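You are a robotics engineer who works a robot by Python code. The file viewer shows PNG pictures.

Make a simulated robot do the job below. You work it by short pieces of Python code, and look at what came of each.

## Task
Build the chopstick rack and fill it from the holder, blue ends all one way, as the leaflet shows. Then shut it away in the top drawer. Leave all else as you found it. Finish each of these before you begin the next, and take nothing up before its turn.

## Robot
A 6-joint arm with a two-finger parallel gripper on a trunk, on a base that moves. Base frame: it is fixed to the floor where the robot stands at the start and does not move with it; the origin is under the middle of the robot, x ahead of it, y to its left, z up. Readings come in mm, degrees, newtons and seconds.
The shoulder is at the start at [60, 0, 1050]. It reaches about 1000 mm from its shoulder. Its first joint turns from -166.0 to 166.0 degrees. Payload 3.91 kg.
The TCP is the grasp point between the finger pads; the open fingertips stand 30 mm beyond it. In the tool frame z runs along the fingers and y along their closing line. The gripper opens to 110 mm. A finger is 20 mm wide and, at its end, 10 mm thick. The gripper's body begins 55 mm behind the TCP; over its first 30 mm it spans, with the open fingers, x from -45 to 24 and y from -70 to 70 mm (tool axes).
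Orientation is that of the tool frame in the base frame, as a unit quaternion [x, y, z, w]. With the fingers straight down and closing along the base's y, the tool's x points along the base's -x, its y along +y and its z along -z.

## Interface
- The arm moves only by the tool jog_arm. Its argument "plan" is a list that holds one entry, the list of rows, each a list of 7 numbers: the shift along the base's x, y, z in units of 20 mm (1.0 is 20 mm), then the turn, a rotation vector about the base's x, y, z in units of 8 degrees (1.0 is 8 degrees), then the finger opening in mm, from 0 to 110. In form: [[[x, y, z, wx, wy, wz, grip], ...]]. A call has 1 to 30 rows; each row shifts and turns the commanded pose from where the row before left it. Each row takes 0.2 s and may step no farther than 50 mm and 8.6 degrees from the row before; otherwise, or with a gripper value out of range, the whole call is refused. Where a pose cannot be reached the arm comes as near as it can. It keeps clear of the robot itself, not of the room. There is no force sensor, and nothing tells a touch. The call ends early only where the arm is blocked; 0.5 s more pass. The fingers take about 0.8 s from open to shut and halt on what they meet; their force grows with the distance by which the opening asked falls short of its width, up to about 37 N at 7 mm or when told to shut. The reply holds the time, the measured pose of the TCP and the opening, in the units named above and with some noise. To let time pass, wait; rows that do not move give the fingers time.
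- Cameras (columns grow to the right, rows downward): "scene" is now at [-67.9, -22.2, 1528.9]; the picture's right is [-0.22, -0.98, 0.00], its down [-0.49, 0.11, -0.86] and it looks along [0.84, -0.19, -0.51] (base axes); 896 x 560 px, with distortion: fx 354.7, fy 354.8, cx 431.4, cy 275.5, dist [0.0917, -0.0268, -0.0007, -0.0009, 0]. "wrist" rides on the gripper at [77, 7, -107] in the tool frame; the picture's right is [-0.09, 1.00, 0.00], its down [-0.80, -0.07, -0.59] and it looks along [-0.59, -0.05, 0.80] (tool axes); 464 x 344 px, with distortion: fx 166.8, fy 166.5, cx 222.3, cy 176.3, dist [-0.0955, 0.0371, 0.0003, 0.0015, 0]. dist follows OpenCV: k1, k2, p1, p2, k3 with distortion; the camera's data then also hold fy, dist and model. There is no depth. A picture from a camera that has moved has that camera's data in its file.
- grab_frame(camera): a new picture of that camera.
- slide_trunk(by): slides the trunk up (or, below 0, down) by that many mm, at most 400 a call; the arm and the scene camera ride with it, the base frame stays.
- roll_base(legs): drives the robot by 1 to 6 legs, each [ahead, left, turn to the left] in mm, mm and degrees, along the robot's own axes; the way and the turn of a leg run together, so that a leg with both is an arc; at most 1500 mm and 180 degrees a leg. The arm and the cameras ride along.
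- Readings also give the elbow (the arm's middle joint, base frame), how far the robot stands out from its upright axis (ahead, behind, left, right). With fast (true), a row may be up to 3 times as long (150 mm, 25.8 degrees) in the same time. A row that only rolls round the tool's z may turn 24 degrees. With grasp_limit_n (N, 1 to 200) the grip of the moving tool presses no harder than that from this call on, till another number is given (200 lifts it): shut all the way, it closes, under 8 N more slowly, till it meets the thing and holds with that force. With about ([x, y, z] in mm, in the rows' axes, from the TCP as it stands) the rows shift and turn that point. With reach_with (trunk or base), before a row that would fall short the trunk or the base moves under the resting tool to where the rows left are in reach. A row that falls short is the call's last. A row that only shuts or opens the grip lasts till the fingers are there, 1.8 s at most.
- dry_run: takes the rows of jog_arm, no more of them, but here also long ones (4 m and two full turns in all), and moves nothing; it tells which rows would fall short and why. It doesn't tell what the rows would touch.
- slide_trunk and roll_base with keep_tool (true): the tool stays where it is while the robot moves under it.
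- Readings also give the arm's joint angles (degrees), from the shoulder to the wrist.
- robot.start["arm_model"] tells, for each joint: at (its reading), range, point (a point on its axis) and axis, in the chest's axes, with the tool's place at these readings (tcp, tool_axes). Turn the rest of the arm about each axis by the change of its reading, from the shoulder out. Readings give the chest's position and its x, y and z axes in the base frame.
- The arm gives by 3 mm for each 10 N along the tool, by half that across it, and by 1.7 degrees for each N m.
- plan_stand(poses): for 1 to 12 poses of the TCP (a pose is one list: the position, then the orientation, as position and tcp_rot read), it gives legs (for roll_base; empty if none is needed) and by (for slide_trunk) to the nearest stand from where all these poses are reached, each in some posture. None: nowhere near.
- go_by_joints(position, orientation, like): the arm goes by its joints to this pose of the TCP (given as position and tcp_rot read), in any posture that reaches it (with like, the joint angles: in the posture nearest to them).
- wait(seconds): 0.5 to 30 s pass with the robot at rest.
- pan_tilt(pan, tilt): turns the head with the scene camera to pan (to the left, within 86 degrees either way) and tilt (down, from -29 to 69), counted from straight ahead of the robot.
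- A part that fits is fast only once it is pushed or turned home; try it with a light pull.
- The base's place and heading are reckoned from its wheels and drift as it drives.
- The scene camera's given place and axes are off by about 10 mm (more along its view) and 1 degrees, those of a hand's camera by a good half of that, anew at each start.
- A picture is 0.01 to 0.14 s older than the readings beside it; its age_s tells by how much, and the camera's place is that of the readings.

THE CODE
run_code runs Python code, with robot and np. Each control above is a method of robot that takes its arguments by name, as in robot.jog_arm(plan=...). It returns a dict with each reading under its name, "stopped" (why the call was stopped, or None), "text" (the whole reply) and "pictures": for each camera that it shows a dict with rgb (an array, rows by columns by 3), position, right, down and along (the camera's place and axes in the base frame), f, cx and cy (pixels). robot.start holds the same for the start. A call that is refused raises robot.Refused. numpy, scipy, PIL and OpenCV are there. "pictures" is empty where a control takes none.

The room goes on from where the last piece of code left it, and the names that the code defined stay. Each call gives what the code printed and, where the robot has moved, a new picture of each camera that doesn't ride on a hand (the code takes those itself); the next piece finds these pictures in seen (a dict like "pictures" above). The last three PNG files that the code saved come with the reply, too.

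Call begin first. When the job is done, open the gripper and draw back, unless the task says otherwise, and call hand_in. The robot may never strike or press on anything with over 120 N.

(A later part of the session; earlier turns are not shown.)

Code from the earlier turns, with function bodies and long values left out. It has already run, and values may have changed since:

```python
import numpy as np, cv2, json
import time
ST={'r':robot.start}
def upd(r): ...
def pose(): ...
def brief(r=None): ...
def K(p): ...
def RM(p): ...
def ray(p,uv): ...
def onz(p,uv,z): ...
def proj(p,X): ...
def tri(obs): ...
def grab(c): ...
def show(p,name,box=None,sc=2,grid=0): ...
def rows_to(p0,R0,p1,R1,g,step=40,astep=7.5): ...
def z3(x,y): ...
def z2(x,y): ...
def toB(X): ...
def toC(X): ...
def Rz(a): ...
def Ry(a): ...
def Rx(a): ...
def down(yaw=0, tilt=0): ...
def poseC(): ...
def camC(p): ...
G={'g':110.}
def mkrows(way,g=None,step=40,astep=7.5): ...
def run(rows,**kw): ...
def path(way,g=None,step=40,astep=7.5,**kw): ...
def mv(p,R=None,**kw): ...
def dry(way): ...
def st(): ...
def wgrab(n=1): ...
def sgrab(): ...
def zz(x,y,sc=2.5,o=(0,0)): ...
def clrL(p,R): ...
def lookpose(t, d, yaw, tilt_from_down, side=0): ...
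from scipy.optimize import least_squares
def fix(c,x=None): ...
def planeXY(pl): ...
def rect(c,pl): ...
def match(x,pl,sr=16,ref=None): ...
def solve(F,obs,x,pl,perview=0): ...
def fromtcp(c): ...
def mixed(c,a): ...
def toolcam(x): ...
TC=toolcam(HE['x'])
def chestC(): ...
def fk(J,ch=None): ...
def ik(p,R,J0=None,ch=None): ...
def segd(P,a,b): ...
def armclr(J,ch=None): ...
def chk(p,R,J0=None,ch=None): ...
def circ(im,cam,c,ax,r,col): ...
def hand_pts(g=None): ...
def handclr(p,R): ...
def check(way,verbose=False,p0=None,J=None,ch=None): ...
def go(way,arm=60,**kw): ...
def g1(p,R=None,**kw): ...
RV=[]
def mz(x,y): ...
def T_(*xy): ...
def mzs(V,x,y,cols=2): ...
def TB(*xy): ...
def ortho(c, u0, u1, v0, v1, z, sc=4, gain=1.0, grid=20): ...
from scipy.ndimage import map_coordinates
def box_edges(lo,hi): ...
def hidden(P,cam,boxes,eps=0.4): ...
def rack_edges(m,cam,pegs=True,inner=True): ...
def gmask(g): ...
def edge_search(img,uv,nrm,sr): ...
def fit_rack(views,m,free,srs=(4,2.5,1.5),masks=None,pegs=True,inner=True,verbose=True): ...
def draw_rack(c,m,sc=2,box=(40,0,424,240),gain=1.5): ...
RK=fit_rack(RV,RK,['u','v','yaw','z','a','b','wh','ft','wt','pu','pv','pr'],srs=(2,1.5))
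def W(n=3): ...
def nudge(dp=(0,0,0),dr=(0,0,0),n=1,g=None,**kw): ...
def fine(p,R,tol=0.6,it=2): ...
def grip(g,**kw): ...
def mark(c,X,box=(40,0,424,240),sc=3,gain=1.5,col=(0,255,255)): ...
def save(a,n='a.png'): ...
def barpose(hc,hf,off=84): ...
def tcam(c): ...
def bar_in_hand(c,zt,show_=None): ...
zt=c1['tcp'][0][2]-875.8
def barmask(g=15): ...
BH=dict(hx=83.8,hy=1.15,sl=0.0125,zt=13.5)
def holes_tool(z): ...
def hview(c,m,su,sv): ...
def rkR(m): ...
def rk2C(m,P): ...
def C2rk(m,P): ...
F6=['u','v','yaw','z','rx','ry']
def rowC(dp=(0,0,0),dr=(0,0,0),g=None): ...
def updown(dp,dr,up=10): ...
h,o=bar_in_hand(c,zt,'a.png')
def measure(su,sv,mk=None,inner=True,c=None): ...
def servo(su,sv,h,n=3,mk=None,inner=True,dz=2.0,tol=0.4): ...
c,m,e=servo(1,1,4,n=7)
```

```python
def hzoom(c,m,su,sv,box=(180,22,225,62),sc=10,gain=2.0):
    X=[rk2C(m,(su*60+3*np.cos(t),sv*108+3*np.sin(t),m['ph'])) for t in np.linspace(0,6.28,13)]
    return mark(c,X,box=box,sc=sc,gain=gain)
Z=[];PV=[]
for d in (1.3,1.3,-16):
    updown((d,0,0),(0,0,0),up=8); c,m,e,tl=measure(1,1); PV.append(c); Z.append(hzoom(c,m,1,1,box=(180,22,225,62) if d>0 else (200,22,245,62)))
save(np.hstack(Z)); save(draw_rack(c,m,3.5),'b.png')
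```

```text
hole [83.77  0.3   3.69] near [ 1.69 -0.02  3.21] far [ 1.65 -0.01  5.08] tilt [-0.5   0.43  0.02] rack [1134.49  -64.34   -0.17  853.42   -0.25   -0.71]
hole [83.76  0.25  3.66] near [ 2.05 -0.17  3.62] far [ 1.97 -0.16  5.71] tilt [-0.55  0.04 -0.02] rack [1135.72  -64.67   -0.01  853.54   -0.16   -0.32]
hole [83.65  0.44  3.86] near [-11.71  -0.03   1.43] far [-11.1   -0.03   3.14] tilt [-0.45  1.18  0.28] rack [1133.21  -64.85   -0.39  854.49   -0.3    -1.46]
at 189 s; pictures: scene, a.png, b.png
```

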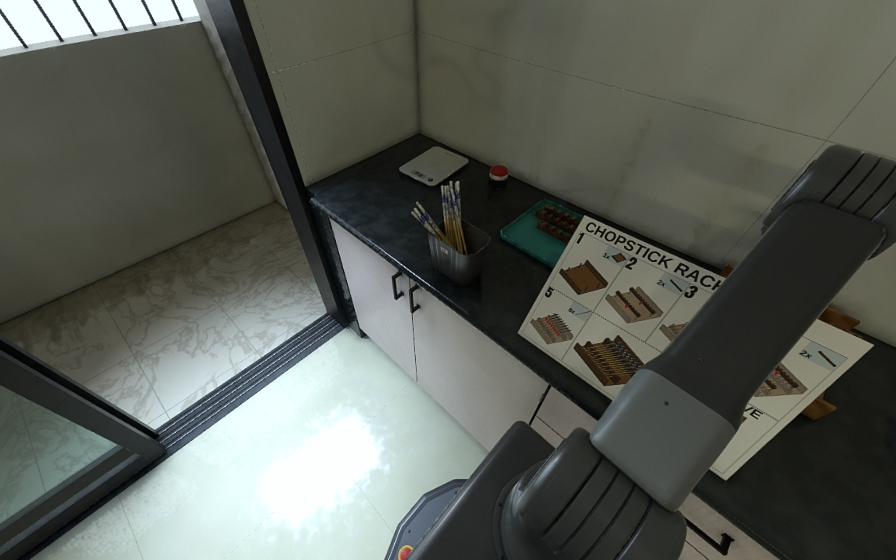

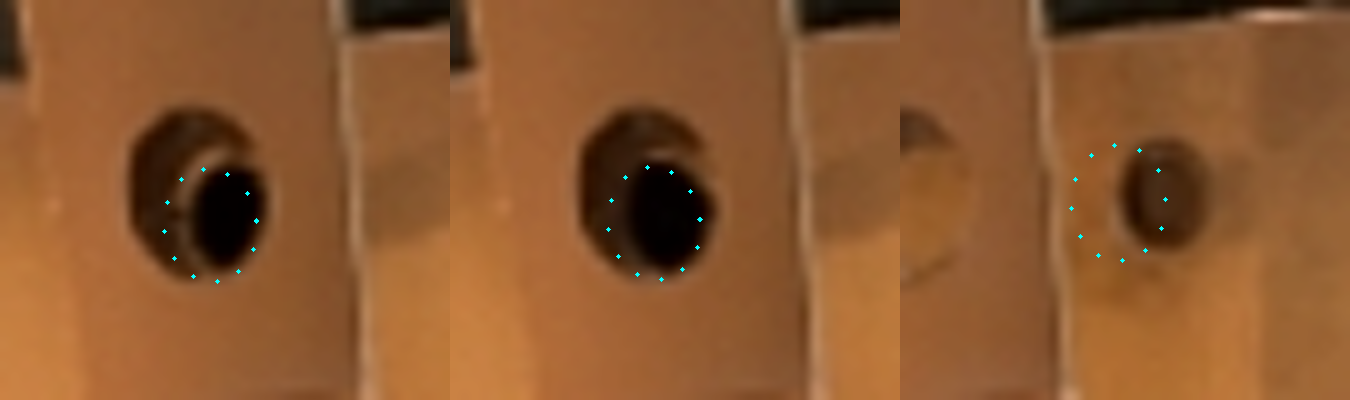

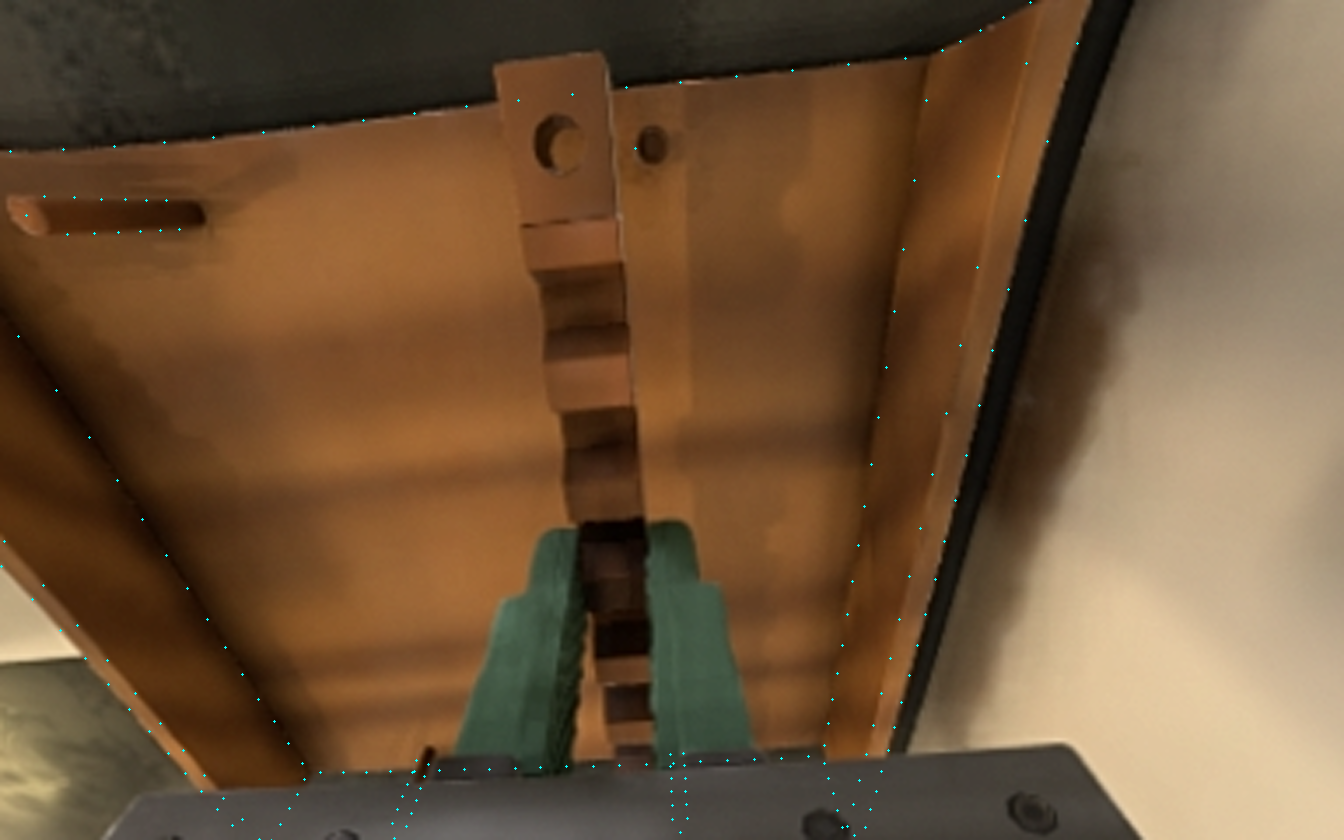

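```python
def rack_edges(m,cam,pegs=True,inner=True,ref=None):
    a,b,ft,wt,wh=m['a'],m['b'],m['ft'],m['wt'],m['wh']; E=[]
    for s in(-1,1):
        E+=[((-a+wt,s*b,ft),(a-wt,s*b,ft),24,1),((s*a,-b,wh),(s*a,b,wh),24,1),((-a,s*b,0),(a,s*b,0),16,1),((s*a,-b,0),(s*a,b,0),16,1)]
        if inner: E+=[((s*(a-wt),-b,wh),(s*(a-wt),b,wh),16,0.4),((s*(a-wt),-b,ft),(s*(a-wt),b,ft),16,0.4)]
        for t in(-1,1):
            E+=[((s*(a-wt),t*b,ft),(s*(a-wt),t*b,wh),6,1),((s*a,t*b,0),(s*a,t*b,wh),5,1),((s*a,t*b,wh),(s*(a-wt),t*b,wh),1,1)]
            if pegs:
                c=np.array([s*m['pu'],t*m['pv'],0]); d=cam-np.array([s*60,t*108,0]); d[2]=0; dist=np.linalg.norm(d); d/=dist; n=np.array([-d[1],d[0],0])
                if dist>45:
                    for q in(-1,1): E.append((c+q*n*m['pr']+[0,0,ft+3],c+q*n*m['pr']+[0,0,m['ph']-3],6,1))
                    angs=np.radians([140,180,220])
                else: angs=np.radians(np.arange(0,360,30))
                for an in angs:
                    rd=np.cos(an)*d+np.sin(an)*n; tg=np.array([-rd[1],rd[0],0]); q=c+rd*m['pr']+[0,0,m['ph']]
                    E.append((q-tg,q+tg,1,1.0))
    P=[];T=[];Wt=[]
    for A,B,n,w in E:
        A=np.array(A,float);B=np.array(B,float); t=(np.arange(n)+.5)/n
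        P.append(A+t[:,None]*(B-A));T.append(np.tile((B-A)/np.linalg.norm(B-A),(n,1)));Wt+=[w]*n
    boxes=[((-a,-b,0),(a,b,ft)),((-a,-b,0),(-a+wt,b,wh)),((a-wt,-b,0),(a,b,wh))]
    return np.vstack(P),np.vstack(T),np.array(Wt),boxes
def collect(c,m,mk,sr,pegs=True,inner=True):
    cam=C2rk(m,c['position']); P,T,Wt,boxes=rack_edges(m,cam,pegs,inner); X=rk2C(m,P)
    cc=(X-c['position'])@RM(c).T; ok=~hidden(P,cam,boxes)&(cc[:,2]>20)&(np.hypot(cc[:,0],cc[:,1])<1.9*cc[:,2])
    uv=proj(c,X); t=proj(c,rk2C(m,P+T*0.3))-uv; t/=np.linalg.norm(t,axis=1)[:,None]+1e-9; nr=np.c_[-t[:,1],t[:,0]]
    ii=np.clip(np.nan_to_num(uv).round(),0,[463,343]).astype(int); ok&=mk[ii[:,1],ii[:,0]]>0
    off,mx=edge_search(c['rgb'].astype(float),uv,nr,sr); ok&=mx>7
    return (c,cam,ok,(uv+nr*off[:,None])[ok],nr[ok],(Wt*np.clip(mx/30,0,1))[ok])
def vm(m,e):
    # per-view perturbation of the rack about the camera
    q=dict(m)
    for k,d in zip(F6,e): q[k]=m[k]+d
    return q
def joint(views,masks,m,free,srs):
    m=dict(m); E=np.zeros((len(views),6)); sig=np.array([.7,.7,.12,.7,.15,.15])
    for sr in srs:
        D=[collect(c,vm(m,E[i]),masks[i],sr) for i,c in enumerate(views)]
        def res(v):
            mm=dict(m); mm.update(zip(free,v)); e=v[len(free):].reshape(-1,6); r=[]
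            for i,(c,cam,ok,q,nr,w) in enumerate(D):
                P=rack_edges(mm,cam)[0]; r.append(((proj(c,rk2C(vm(mm,e[i]),P[ok]))-q)*nr).sum(1)*w)
            return np.r_[np.concatenate(r),(e/sig).ravel()*0.4]
        s=least_squares(res,np.r_[[m[k] for k in free],E.ravel()],loss='soft_l1',f_scale=0.3,max_nfev=12); m.update(zip(free,s.x)); E=s.x[len(free):].reshape(-1,6)
        print('n',len(s.fun),'med',np.median(np.abs(s.fun)).round(3),{k:round(float(m[k]),2) for k in free})
    print(E.round(2)); return m,E
bm=barmask(); bm2=gmask(15); cv2.fillConvexPoly(bm2,cv2.convexHull(proj(TC,[(x,y,z) for x in(96,-135) for y in(-9,9.5) for z in(13,34)]).round().astype(np.int32)),0)
m0=dict(RK); m0.update(z=850,ft=8,wh=50,a=135,wt=7,ph=53.5,rx=0,ry=0)
t0=time.time()
VV=RV+PV; MM=[gmask(110)]*6+[bm,bm,bm2]
m1,E=joint(VV,MM,m0,['u','v','yaw','z','a','b','ft','wt','wh','pu','pv','pr','ph'],(3,2,1.3)); print(time.time()-t0)
save(draw_rack(PV[2],vm(m1,E[-1]),3.5),'b.png')
save(np.hstack([hzoom(PV[i],vm(m1,E[6+i]),1,1,box=(180,22,225,62) if i<2 else (200,22,245,62)) for i in range(3)]))
```

```text
n 1156 med 0.138 {'u': 1135.83, 'v': -64.35, 'yaw': -0.09, 'z': 856.53, 'a': 134.92, 'b': 122.16, 'ft': 0.13, 'wt': 7.49, 'wh': 44.54, 'pu': 59.75, 'pv': 107.98, 'pr': 2.83, 'ph': 47.78}
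n 1055 med 0.121 {'u': 1135.74, 'v': -64.33, 'yaw': -0.11, 'z': 856.73, 'a': 134.88, 'b': 122.12, 'ft': -0.04, 'wt': 7.51, 'wh': 44.56, 'pu': 59.8, 'pv': 107.87, 'pr': 2.82, 'ph': 48.06}
n 1009 med 0.108 {'u': 1135.7, 'v': -64.32, 'yaw': -0.11, 'z': 857.16, 'a': 134.98, 'b': 122.02, 'ft': -0.03, 'wt': 7.54, 'wh': 43.97, 'pu': 59.79, 'pv': 107.84, 'pr': 2.8, 'ph': 48.92}
[[ 0.58  0.69  0.08 -0.55  0.07  0.04]
 [-0.12  0.47  0.06 -0.14  0.03 -0.05]
 [-0.76 -0.51  0.05 -0.09  0.02  0.03]
 [-0.21 -0.58 -0.17  1.58  0.01  0.53]
 [ 0.48  0.34 -0.02 -0.22 -0.11  0.18]
 [ 0.12 -0.17 -0.08 -0.59 -0.13  0.01]
 [-0.25  0.21 -0.    0.   -0.08 -0.04]
 [ 0.69 -0.14  0.12  0.6  -0.04 -0.04]
 [-0.37 -0.21 -0.09  0.38 -0.12  0.09]]
52.42567467689514
at 189 s; pictures: b.png, a.png
```

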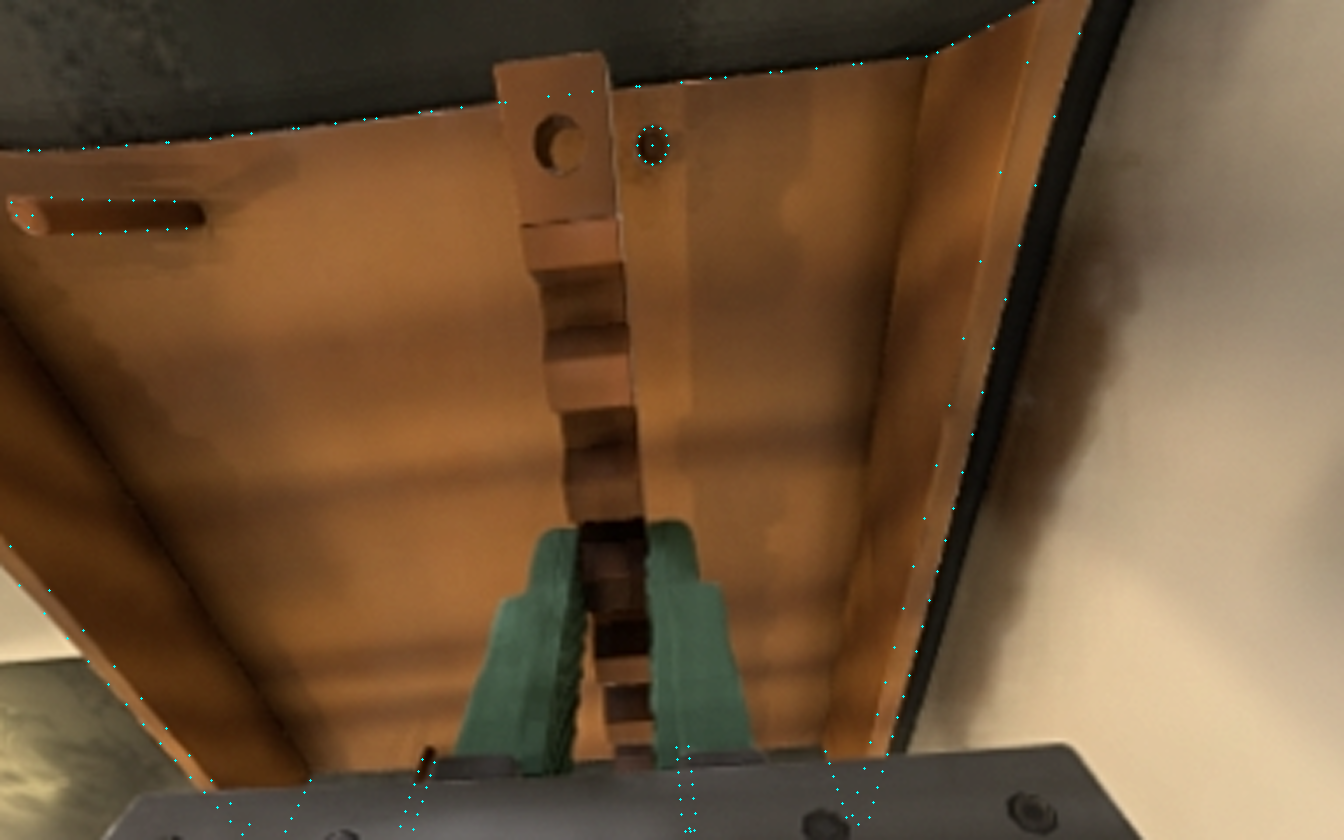

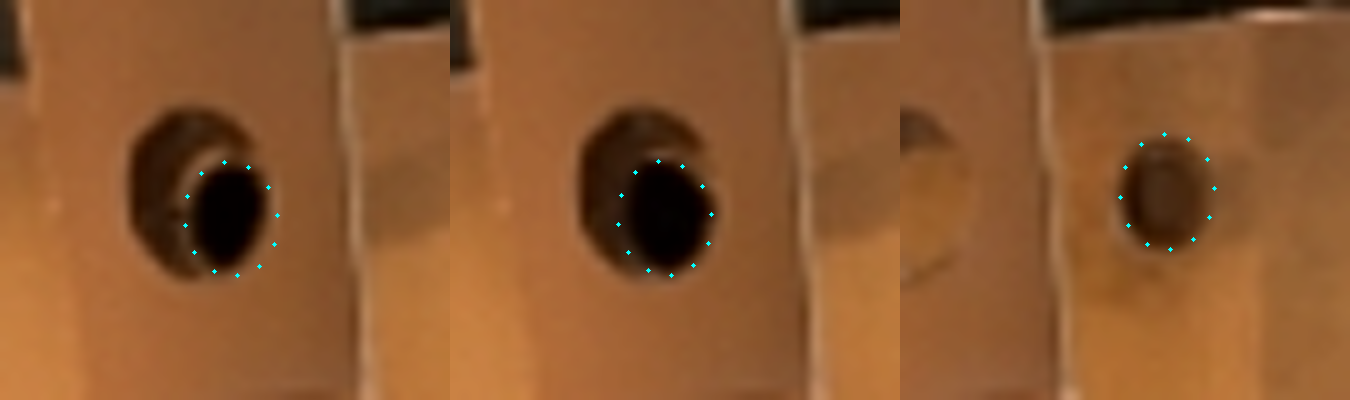

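```python
RK=dict(m1); RK['ft']=0.6; RK['z']=856.5; RK['wh']=44.6; RK['ph']=49.0
def fit1(c,m,mk,srs=(3,1.6,1.2),pegs=True,inner=True,sig=(3,3,.5,1.5,.2,.2)):
    e=np.zeros(6); sig=np.array(sig)
    for sr in srs:
        _,cam,ok,q,nr,w=collect(c,vm(m,e),mk,sr,pegs,inner); P=rack_edges(m,cam,pegs,inner)[0][ok]
        s=least_squares(lambda e:np.r_[((proj(c,rk2C(vm(m,e),P))-q)*nr).sum(1)*w,e/sig*0.4],e,loss='soft_l1',f_scale=0.3); e=s.x
    return vm(m,e)
def measure(su,sv,mk=None,inner=True,c=None):
    c=c or W(4); m=fit1(c,RK,barmask() if mk is None else mk,inner=inner)
    h,o=bar_in_hand(c,BH['zt']); BH['hx']=h[0]; BH['hy']=h[1]; BH['sl']=(h[1]-BH['y0'])/h[0]
    p,R=c['tcp']; H=C2rk(m,R.apply(holes_tool(BH['zt']+20))+p)
    tg=np.array([(su*60,sv*108,m['ph']),(su*60,-sv*108,m['ph'])]); e=H-tg
    tl=np.degrees((rkR(m).inv()*R*down(-90*sv).inv()).as_rotvec())
    print('hole',h.round(2),'near',e[0].round(2),'far',e[1].round(2),'tilt',tl.round(2),'rack',np.round([m[k] for k in F6],2))
    return c,m,e,tl
for c_ in PV: measure(1,1,c=c_)
nudge((0,0,10),n=2); nudge((12,0,0),n=2); upd(robot.wait(seconds=0.5))
c,m,e=servo(1,1,4,n=7,tol=0.45)
save(hview(c,m,1,1)); st()
```

```text
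hole [83.77  0.3   3.69] near [ 1.25 -0.03  1.53] far [ 1.26 -0.02  3.98] tilt [-0.65  0.4   0.04] rack [1134.83  -64.17   -0.18  857.35   -0.1    -0.67]
hole [83.76  0.25  3.66] near [ 2.23 -0.16  1.06] far [ 2.31 -0.15  3.51] tilt [-0.65  0.4   0.02] rack [1135.76  -64.54   -0.05  858.02   -0.07   -0.69]
hole [83.65  0.44  3.86] near [-14.83  -0.33   2.33] far [-14.97  -0.31   4.84] tilt [-0.67 -0.35  0.09] rack [1135.26  -64.52   -0.2   856.96   -0.09    0.07]
hole [83.67  0.42  3.84] near [-2.13 -0.45 11.6 ] far [-1.86 -0.43 14.3 ] tilt [-0.72  0.21  0.18] rack [1134.57  -64.28   -0.31  856.35   -0.03   -0.52]
hole [83.8   0.27  3.69] near [-0.46  0.92  3.32] far [0.23 0.94 6.  ] tilt [-0.71  0.28  0.2 ] rack [1134.54  -63.35   -0.36  857.56   -0.07   -0.58]
hole [83.8   0.25  3.67] near [-0.01  0.62  2.89] far [0.67 0.63 5.56] tilt [-0.71  0.28  0.18] rack [1134.56  -63.32   -0.34  857.48   -0.07   -0.59]
hole [83.86  0.26  3.65] near [-0.12 -0.15  2.82] far [ 0.59 -0.13  5.49] tilt [-0.71  0.28  0.19] rack [1134.68  -64.52   -0.28  857.02   -0.05   -0.55]
hole [83.85  0.25  3.65] near [0.19 0.04 2.58] far [0.89 0.06 5.23] tilt [-0.7   0.36  0.18] rack [1134.61  -64.55   -0.27  856.99   -0.06   -0.63]
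hole [83.84  0.25  3.65] near [1.25 0.43 2.57] far [0.03 0.45 4.92] tilt [-0.62  0.37 -0.32] rack [1134.7   -63.6    -0.36  857.46   -0.07   -0.5 ]
hole [83.87  0.22  3.61] near [ 0.47 -0.95  2.54] far [-0.69 -0.93  5.32] tilt [-0.74  0.38 -0.33] rack [1135.33  -64.49   -0.31  857.25   -0.1    -0.62]
hole [83.85  0.25  3.64] near [-0.44  0.2   2.8 ] far [0.27 0.22 5.59] tilt [-0.74  0.39  0.18] rack [1134.52  -63.85   -0.32  857.64   -0.02   -0.54]
t 206.1 C [1194.   -40.   944.1] z [ 0.003 -0.013 -1.   ] y [ 1.    -0.003  0.003] grip 15.1 J [2.5, 72.0, 0.0, 34.0, -0.8, 73.7, 87.2] elb [ 861.   45. 1299.]
at 206 s; pictures: scene, a.png
```

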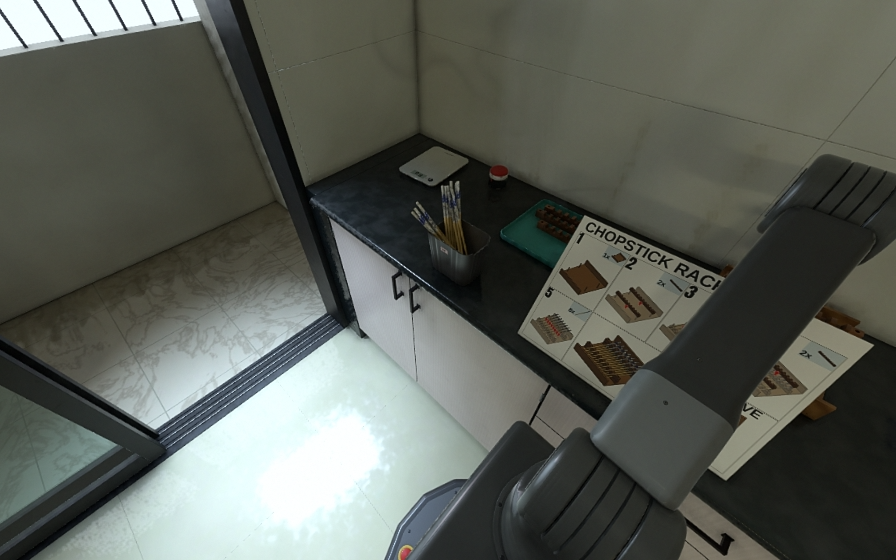

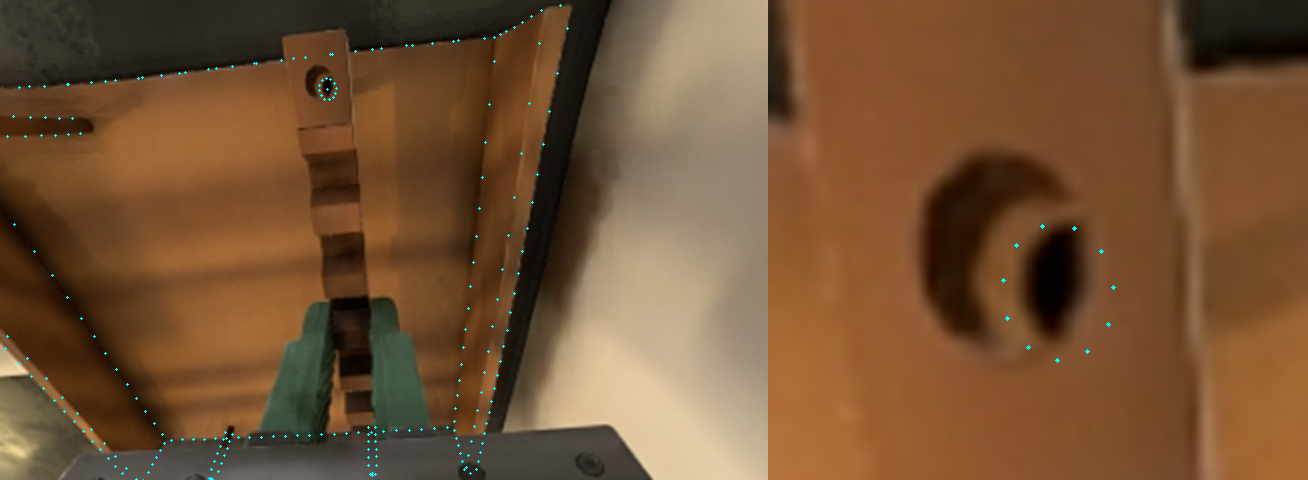

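```python
import inspect
_re=rack_edges
def rack_edges(m,cam,pegs=True,inner=True,ref=None):
    P,T,Wt,boxes=_re(m,cam,pegs,inner)
    Wt=Wt.copy(); Wt[(Wt==0.4)&(P[:,2]<5)]=0; Wt[(P[:,2]<0.1)]=0
    return P,T,Wt,boxes
def peg_through(c,zp):
    # circle fit of the peg top (tool frame, plane z=zp) on the arc that is seen through the hole
    q=tcam(c); img=c['rgb'].astype(float); cp=TC['position']
    def inside(P,z,r):
        Q=cp+(P-cp)*((z-cp[2])/(P[:,2]-cp[2]))[:,None]; return np.hypot(Q[:,0]-BH['hx'],Q[:,1]-BH['hy'])<r
    an=np.radians(np.arange(0,360,10)); D=np.c_[np.cos(an),np.sin(an),0*an]; best=(-1e9,)
    R_=img[...,0]
    for x0 in BH['hx']+np.arange(-2.5,2.51,0.1):
        for y0 in BH['hy']+np.arange(-2.5,2.51,0.1):
            C=np.array([x0,y0,zp]); Po=C+D*3.2; Pi=C+D*2.3; ok=inside(Po,BH['zt'],3.6)&inside(Po,BH['zt']+20,3.6)
            if ok.sum()<4: continue
            uo=proj(q,Po[ok]);ui=proj(q,Pi[ok])
            s=(map_coordinates(R_,[uo[:,1],uo[:,0]],order=1)-map_coordinates(R_,[ui[:,1],ui[:,0]],order=1)).sum()/np.sqrt(ok.sum())
            if s>best[0]: best=(s,x0-BH['hx'],y0-BH['hy'],ok.sum())
    return np.round(best,2)
for c_ in PV[:2]+[c]:
    _,m,e,_=measure(1,1,c=c_); print(' peg rel. hole (score,x,y,n)',peg_through(c_,33.5+e[0,2]))
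save(hview(c,m,1,1))
```

```text
hole [83.77  0.3   3.69] near [ 1.27 -0.03  1.51] far [ 1.29 -0.02  3.93] tilt [-0.64  0.42  0.04] rack [1134.82  -64.17   -0.18  857.37   -0.11   -0.69]
 peg rel. hole (score,x,y,n) [144.1   0.2   0.1  19. ]
hole [83.76  0.25  3.66] near [ 2.24 -0.14  1.04] far [ 2.38 -0.13  3.45] tilt [-0.64  0.42  0.03] rack [1135.74  -64.55   -0.06  858.05   -0.08   -0.71]
 peg rel. hole (score,x,y,n) [119.55   0.3   -0.9   11.  ]
hole [83.85  0.25  3.64] near [-0.42  0.21  2.78] far [0.33 0.23 5.51] tilt [-0.73  0.41  0.2 ] rack [1134.5   -63.86   -0.34  857.67   -0.03   -0.56]
 peg rel. hole (score,x,y,n) [157.21   0.     1.4   14.  ]
at 206 s; pictures: a.png
```

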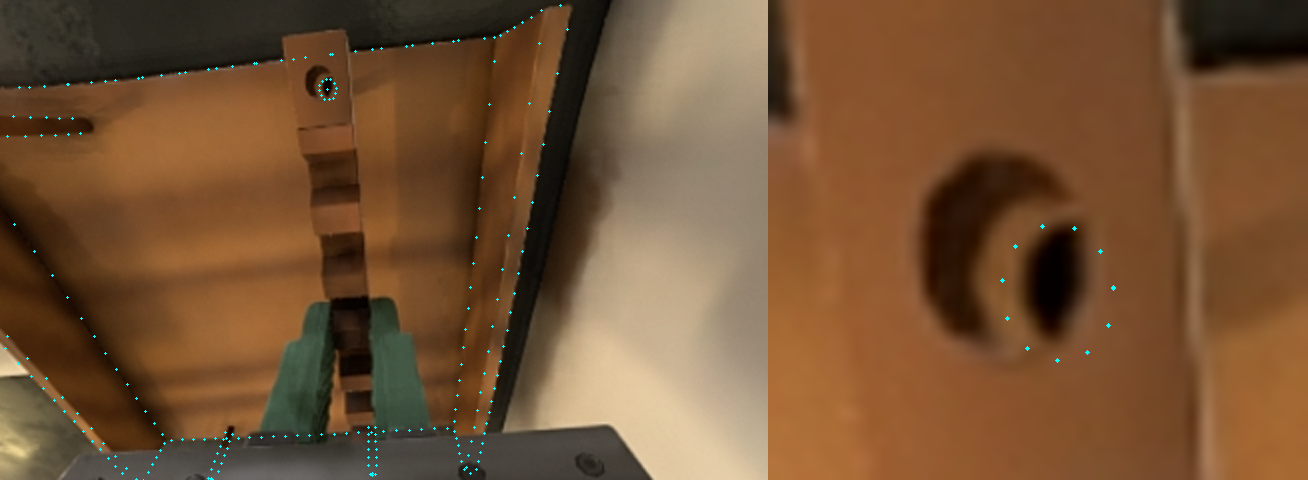

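```python
m=fit1(c,RK,barmask(),sig=(3,3,.5,1.5,.01,.01)); print(np.round([m[k] for k in F6],2))
_,cam,ok,q,nr,w=collect(c,m,barmask(),3); P=rack_edges(m,cam)[0][ok]
r_=((proj(c,rk2C(m,P))-q)*nr).sum(1)
a=mark(c,[],box=(0,0,464,240),sc=3)
for p_,q_,rr,ww,n_ in zip(P,q,r_,w,nr):
    if ww>0:
        X=((q_+.5)*3).astype(int); cv2.circle(a,tuple(map(int,X)),1,(0,255,255),-1); cv2.line(a,tuple(map(int,X)),tuple(map(int,X+n_*rr*20)),(255,255,0),1)
save(a)
```

```text
[1135.05  -63.8    -0.28  856.93   -0.     -0.  ]
at 206 s; pictures: a.png
```

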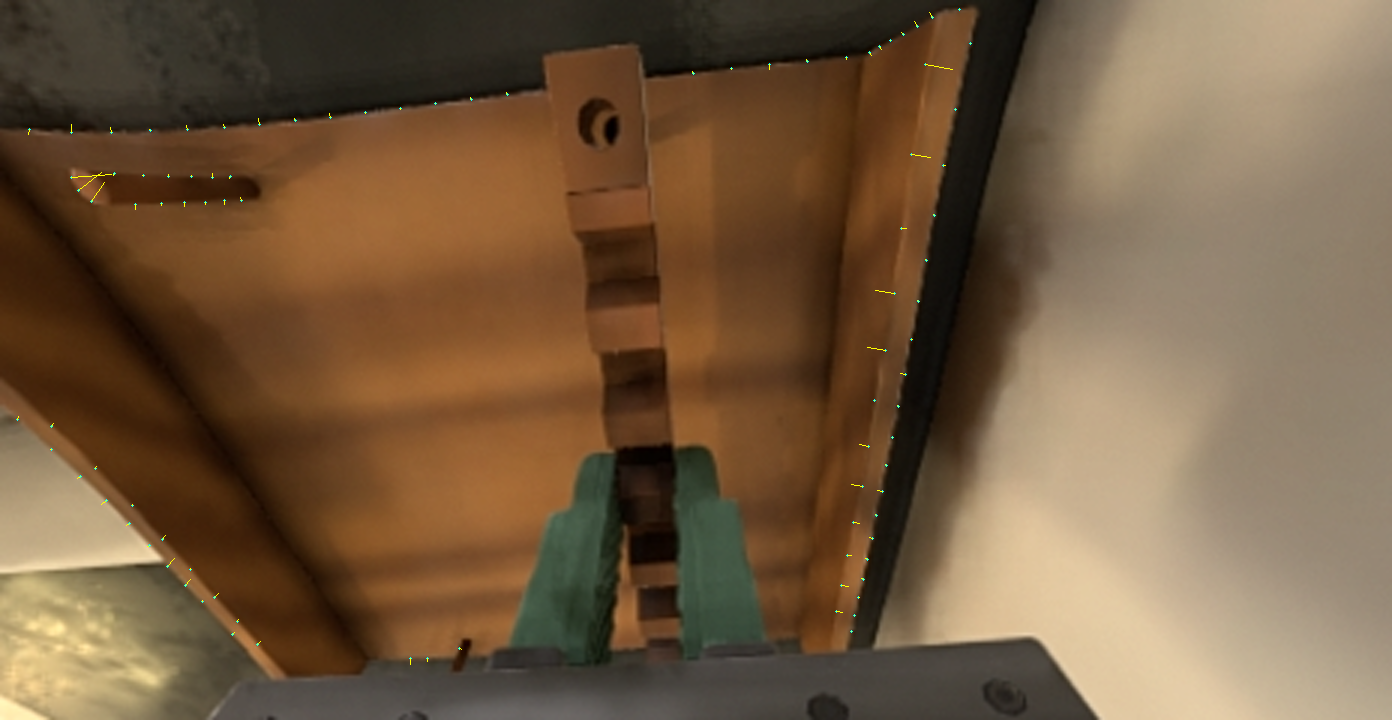

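```python
def rack_edges(m,cam,pegs=True,inner=True,ref=None):
    P,T,Wt,boxes=_re(m,cam,pegs,inner)
    Wt=Wt.copy(); Wt[(Wt==0.4)]=0; Wt[(P[:,2]<0.1)]=0
    Wt[(P[:,2]>m['ph']-0.1)]=0
    return P,T,Wt,boxes
def measure(su,sv,mk=None,inner=True,c=None,through=True):
    c=c or W(4); m=fit1(c,RK,barmask() if mk is None else mk,inner=inner,sig=(3,3,.5,1.5,.1,.1))
    h,o=bar_in_hand(c,BH['zt']); BH['hx']=h[0]; BH['hy']=h[1]; BH['sl']=(h[1]-BH['y0'])/h[0]
    p,R=c['tcp']; H=C2rk(m,R.apply(holes_tool(BH['zt']+20))+p)
    tg=np.array([(su*60,sv*108,m['ph']),(su*60,-sv*108,m['ph'])]); e=H-tg
    tl=np.degrees((rkR(m).inv()*R*down(-90*sv).inv()).as_rotvec())
    s=''
    if through and e[0,2]<7 and np.abs(e[0,:2]).max()<2.5:
        pt=peg_through(c,BH['zt']+20+e[0,2])
        if pt[0]>60:
            d=-R.apply([pt[1],pt[2],0])[:2]; s=f'direct {d.round(2)} model {e[0,:2].round(2)} sc {pt[0]}'; e[:,:2]+=(d-e[0,:2])*0.75
    print('hole',h.round(2),'near',e[0].round(2),'far',e[1].round(2),'tilt',tl.round(2),'rack',np.round([m[k] for k in F6],2),s)
    return c,m,e,tl
for c_ in PV[:2]: measure(1,1,c=c_)
c,m,e=servo(1,1,4,n=7,tol=0.45)
save(hview(c,m,1,1)); st()
```

```text
hole [83.77  0.3   3.69] near [ 0.19 -0.26  3.01] far [-0.11 -0.25  5.61] tilt [-0.69 -0.25 -0.04] rack [1135.47  -64.09   -0.1   856.49   -0.06   -0.02] direct [ 0.2 -0.3] model [ 0.17 -0.15] sc 144.67
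hole [83.76  0.25  3.66] near [ 1.47 -0.67  2.69] far [ 1.28 -0.65  5.27] tilt [-0.68 -0.28 -0.05] rack [1136.44  -64.46    0.02  857.08   -0.03   -0.01] direct [ 1.6 -0.8] model [ 1.07 -0.28] sc 122.03
hole [83.84  0.25  3.65] near [-1.17 -0.12  4.09] far [-0.69 -0.11  6.85] tilt [-0.73 -0.15  0.13] rack [1135.07  -63.81   -0.28  856.93   -0.02   -0.  ] direct [-1.1 -0.2] model [-1.39  0.09] sc 162.16
hole [83.81  0.28  3.66] near [-0.55 -0.26  3.21] far [-0.07 -0.25  5.87] tilt [-0.7  -0.18  0.15] rack [1135.43  -63.74   -0.28  856.38   -0.05   -0.  ] direct [-0.5 -0.3] model [-0.69 -0.16] sc 172.06
hole [83.8   0.29  3.68] near [-1.04  0.43  3.69] far [-0.64  0.45  6.25] tilt [-0.68 -0.17  0.14] rack [1135.04  -63.51   -0.23  856.36   -0.08   -0.  ] direct [-1.   0.4] model [-1.16  0.53] sc 143.78
hole [83.84  0.26  3.64] near [ 0.07 -0.15  1.85] far [ 0.49 -0.14  4.43] tilt [-0.68 -0.2   0.12] rack [1136.07  -63.4    -0.2   856.02   -0.07   -0.02] direct [ 0.1 -0.2] model [ 0.   -0.01] sc 150.74
hole [83.86  0.21  3.6 ] near [0.18 0.02 4.02] far [0.75 0.04 6.72] tilt [-0.72 -0.14  0.12] rack [1134.62  -63.43   -0.26  856.46   -0.04   -0.01] direct [ 0.2 -0. ] model [0.14 0.08] sc 177.63
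hole [83.85  0.24  3.62] near [0.42 0.27 3.18] far [-0.51  0.29  5.86] tilt [-0.71 -0.23 -0.25] rack [1135.46  -64.17   -0.19  856.15   -0.04   -0.01] direct [0.5 0.2] model [0.19 0.49] sc 147.56
hole [83.84  0.22  3.61] near [0.49 0.13 2.5 ] far [-0.4   0.15  4.89] tilt [-0.64 -0.18 -0.25] rack [1136.28  -64.48   -0.2   856.52   -0.02   -0.01] direct [0.5 0.1] model [0.45 0.23] sc 149.48
hole [83.83  0.27  3.64] near [-0.77  0.05  2.36] far [-0.14  0.07  4.61] tilt [-0.6  -0.07  0.18] rack [1134.69  -64.08   -0.21  856.28   -0.03   -0.  ] direct [-0.7  0. ] model [-0.97  0.22] sc 168.14
t 221.8 C [1193.9  -39.6  942.7] z [ 0.001 -0.011 -1.   ] y [ 1.    -0.003  0.001] grip 15.1 J [2.5, 72.3, 0.0, 33.7, -0.7, 73.8, 87.2] elb [ 861.   44. 1295.]
at 222 s; pictures: scene, a.png
```

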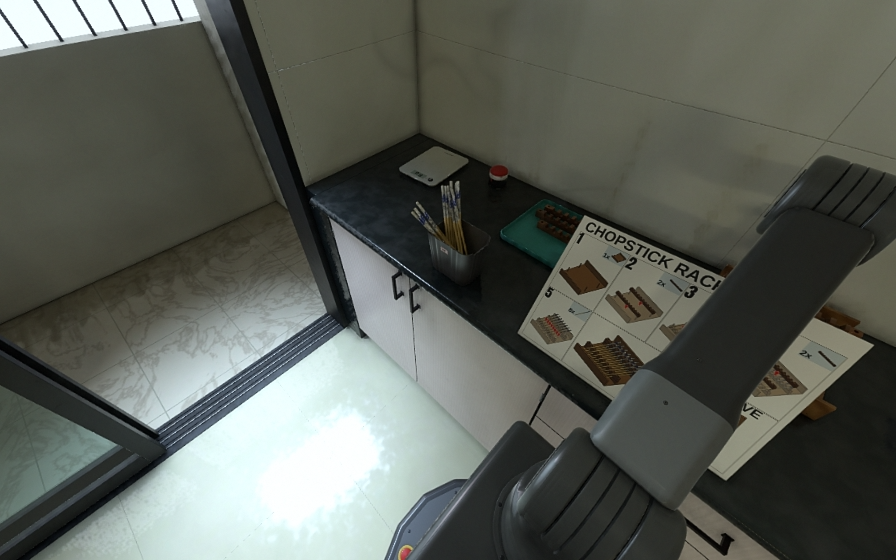

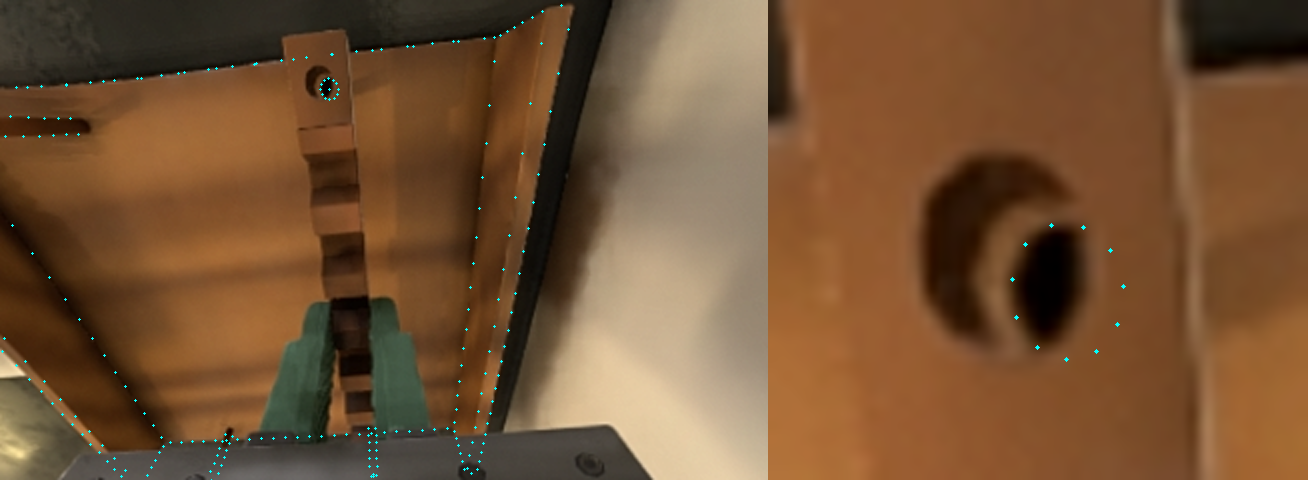

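```python
updown((0.45,0,0),(0,0,0),up=8); c,m,e,tl=measure(1,1)
Z=[]
if np.abs(e[:,:2]).max()<0.75:
    for i in range(3):
        nudge((0,0,-3.5),n=2); upd(robot.wait(seconds=0.5)); c,m,e,tl=measure(1,1,through=False); Z.append(mark(c,[],box=(160,0,260,230),sc=3.5))
    save(np.hstack(Z))
```

```text
hole [83.88  0.26  3.61] near [-0.37 -0.73  2.  ] far [ 0.13 -0.72  4.29] tilt [-0.61 -0.02  0.14] rack [1135.94  -63.46   -0.2   856.36   -0.04   -0.  ] direct [-0.4 -0.7] model [-0.29 -0.82] sc 147.71
hole [83.85  0.27  3.63] near [-0.29 -0.62 -1.66] far [ 0.12 -0.61  0.58] tilt [-0.6  -0.07  0.12] rack [1135.75  -64.22   -0.27  856.29   -0.08   -0.01] 
hole [83.81  0.26  3.63] near [-0.34 -0.26 -5.52] far [ 0.13 -0.25 -3.15] tilt [-0.63 -0.08  0.13] rack [1135.58  -64.35   -0.24  856.8    -0.03    0.  ] 
hole [83.89  0.21  3.57] near [-0.02 -0.58 -8.24] far [ 0.56 -0.57 -6.07] tilt [-0.57 -0.08  0.13] rack [1135.89  -63.8    -0.28  855.87   -0.11   -0.  ]
at 228 s; pictures: scene, a.png
```

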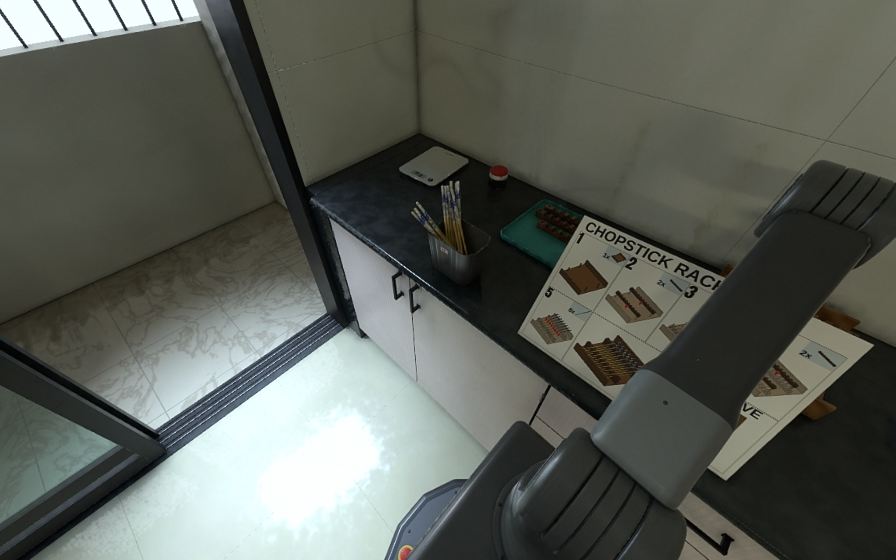

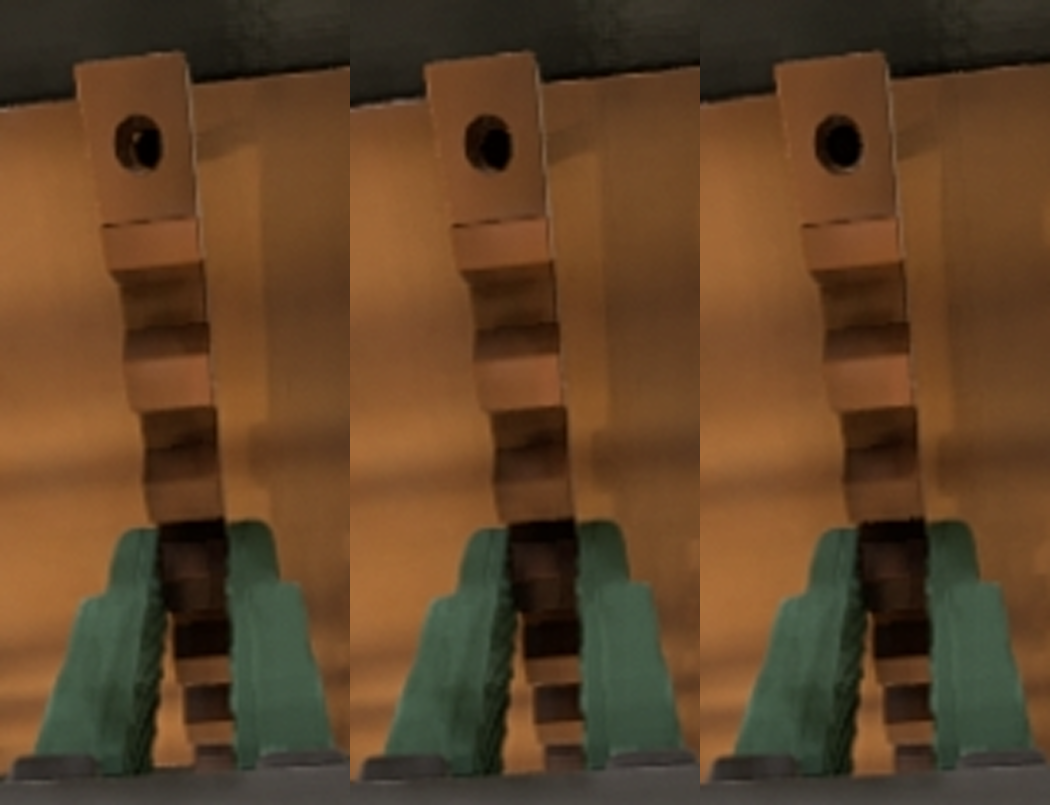

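```python
Z=[]
for d,dr in ((-14,0.3),(-14,0.1),(-10,0)):
    nudge((0,0,d),(dr,0,0),n=5); upd(robot.wait(seconds=0.5)); c,m,e,tl=measure(1,1,through=False); Z.append(mark(c,[],box=(160,0,260,230),sc=3))
    if abs(BH['hx']-83.8)>1.0: print('moved in hand'); break
save(np.hstack(Z)); st()
```

```text
hole [83.67  0.56  3.98] near [ -1.67  -0.14 -19.57] far [ -2.44  -0.13 -17.67] tilt [-0.51 -0.35  0.01] rack [1136.36  -64.14   -0.14  855.16    0.09   -0.02] 
hole [80.55  0.11  3.12] near [ -0.8   -3.44 -36.34] far [ -0.11  -3.43 -35.44] tilt [-0.24 -0.39  0.08] rack [1135.47  -64.31   -0.21  856.15   -0.06    0.01] 
moved in hand
t 231.0 C [1195.2  -39.3  903.4] z [ 0.006 -0.005 -1.   ] y [ 1.    -0.003  0.006] grip 15.1 J [2.7, 75.1, 0.0, 34.2, -0.3, 70.1, 87.0] elb [ 870.   45. 1277.]
at 231 s; pictures: scene, a.png
```

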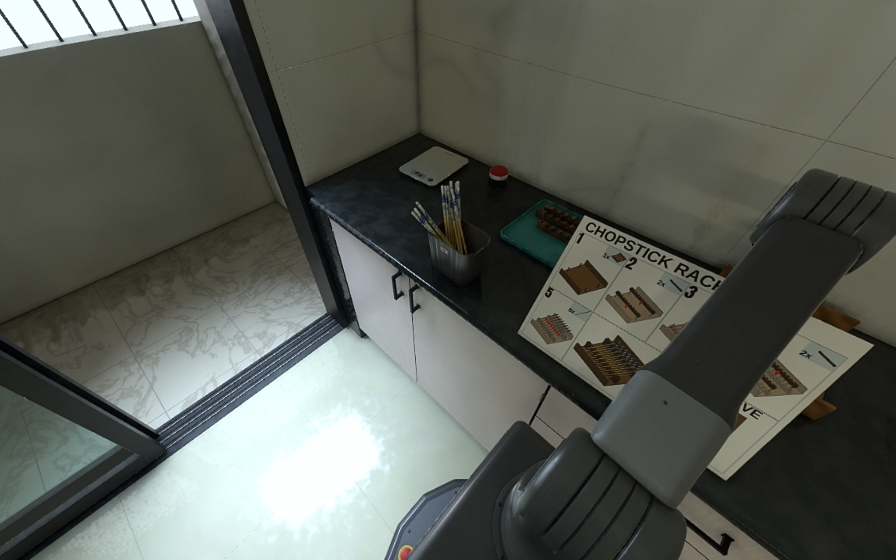

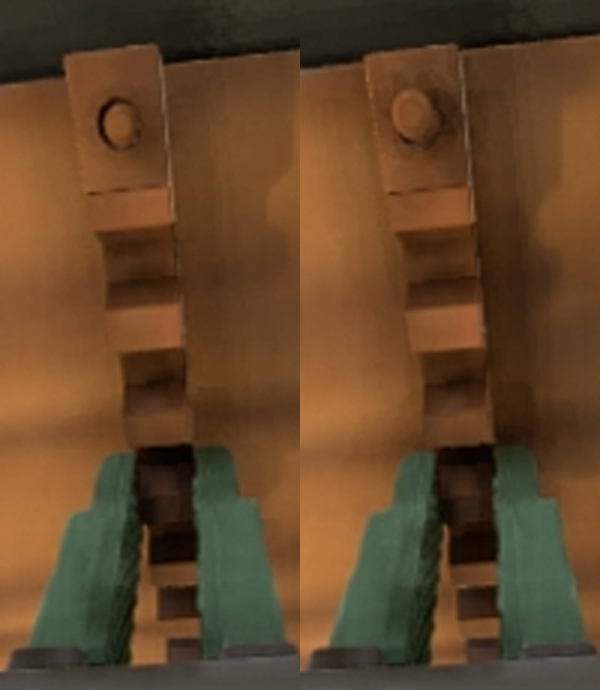

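```python
nudge((0,0,-11.5),n=5); st(); print(grip(32))
g1((1195,-40,985),down(-90),step=20)
g1((1136,-65,1010),down(0),g=110); c=W(); m=fit1(c,RK,gmask(110),sig=(3,3,.5,1.5,.1,.1)); print(np.round([m[k] for k in F6],2))
save(mark(c,[],box=(90,0,380,240),sc=4))
```

```text
t 232.3 C [1195.4  -39.2  893.9] z [ 0.006 -0.018 -1.   ] y [ 1.    -0.002  0.006] grip 15.1 J [2.4, 76.1, 0.0, 33.8, -1.0, 69.5, 87.5] elb [ 874.   45. 1269.]
32.2
[1135.73  -63.65   -0.19  856.25    0.04   -0.02]
at 238 s; pictures: scene, a.png
```

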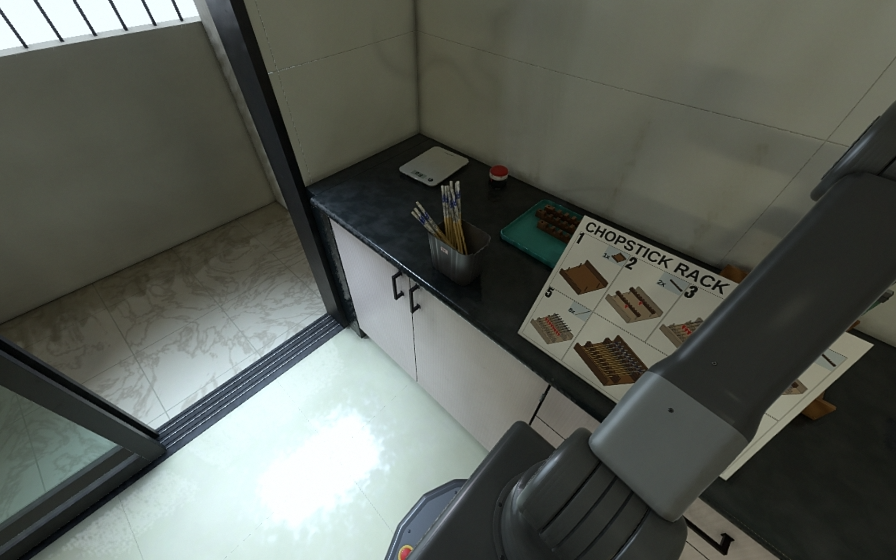

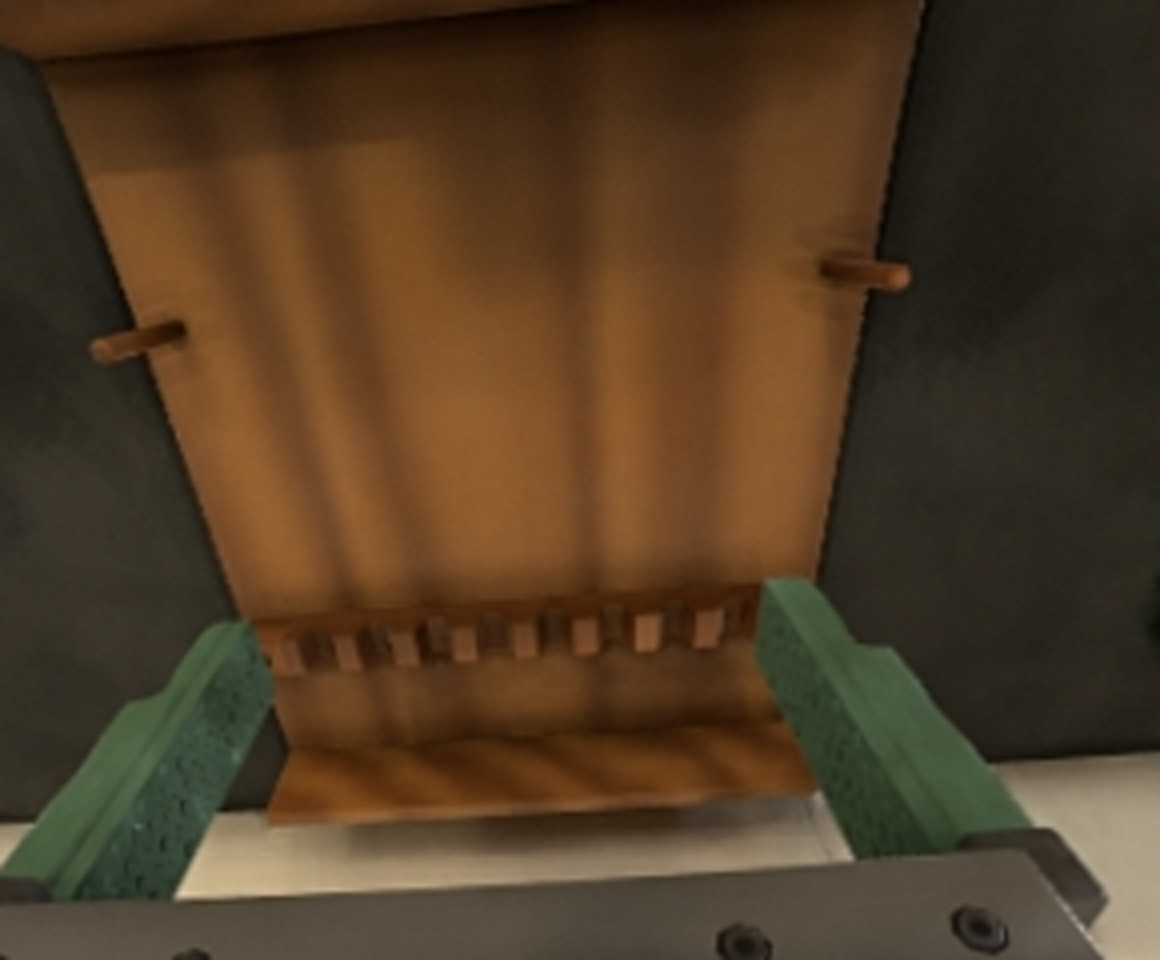

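```python
b2=((1133.4,488.3),(1126.5,273.1))
for b in (b2,b2[::-1]):
    gp,gy_=barpose(*b); print(gp,gy_,chk((*gp,890),down(gy_)))
print(ST['r']['trunk travel left (down, up)'], chestC()[0])
```

```text
[1130.71912148  404.68767292] -91.83645671746643 ([-33.0, 78.0, 0.0, 30.0, -0.0, 72.0, 124.0], np.float64(0.0), 61)
[1129.18087852  356.71232708] 88.16354328253358 ([-29.0, 75.0, 0.0, 37.0, -0.0, 68.0, -59.0], np.float64(0.0), 62)
[-532.0, 8.0] [ 411.6203694    68.17705986 1116.4       ]
at 238 s; pictures: none, as the robot has not moved
```

```python
g1((1080,-20,1150),down(0))
upd(robot.slide_trunk(by=6))
r=upd(robot.roll_base(legs=[[0,110,0]])); print(r['stopped'],toC([*ST['r']['robot x, y, heading'][:2],0]),r['robot x, y, heading']); st()
def relocate(views,masks=None):
    ms=[]
    for i,c in enumerate(views):
        mk=gmask(c['g']) if masks is None else masks[i]
        m=fit1(c,RK,mk,srs=(6,3,1.6),sig=(8,8,1,1.5,.1,.1)); m=fit1(c,m,mk,srs=(1.6,1.2),sig=(3,3,.5,1.5,.1,.1)); ms.append([m[k] for k in F6]); print(np.round(ms[-1],2))
    mm=np.mean(ms,0)
    old=dict(RK)
    for k,v_ in zip(F6[:3],mm): RK[k]=float(v_)
    return old
g1((1120,-65,1050),down(0)); c=W(); old=relocate([c])
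def carry(P,old):
    P=np.array(P,float); P=np.c_[P,np.zeros(len(P))] if P.shape[1]==2 else P
    return rk2C(RK,C2rk(old,P))
b2=carry(b2,old)[:,:2]; gp,gy_=barpose(*b2); print(b2,gp,gy_,chk((*gp,890),down(gy_)))
save(draw_rack(c,RK,2.5),'b.png')
go([((1100,200,1050),down(-50)),((*gp,985),down(gy_)),((*gp,925),down(gy_))],g=30); st()
c=W(); save(mark(c,[(*b2[0],876),(*b2[1],876),(*gp,876)]))
```

```text
None [412.71849215 180.57102823   0.        ] [440.1, 96.2, -12.1]
t 241.2 C [1081.9   90.7 1156.2] z [ 0.002 -0.004 -1.   ] y [ 0.007  1.    -0.004] grip 109.7 J [1.5, 43.9, 0.0, 54.8, -0.1, 81.1, -1.7] elb [ 734.  169. 1469.]
[1135.6   -64.86   -0.32  856.18    0.01    0.  ]
[[1135.34703143  487.76940469]
 [1127.65235458  272.59635353]] [1132.35739464  404.16754813] -92.04804792793162 ([-25.0, 72.0, 0.0, 44.0, -0.0, 64.0, 116.0], np.float64(0.0), 106)
t 247.4 C [1132.5  404.   924.6] z [ 0.002 -0.004 -1.   ] y [ 1.    -0.031  0.002] grip 29.6 J [-24.9, 69.2, 0.0, 44.5, -0.2, 66.2, 116.2] elb [ 819.  336. 1323.]
at 247 s; pictures: scene, b.png, a.png
```

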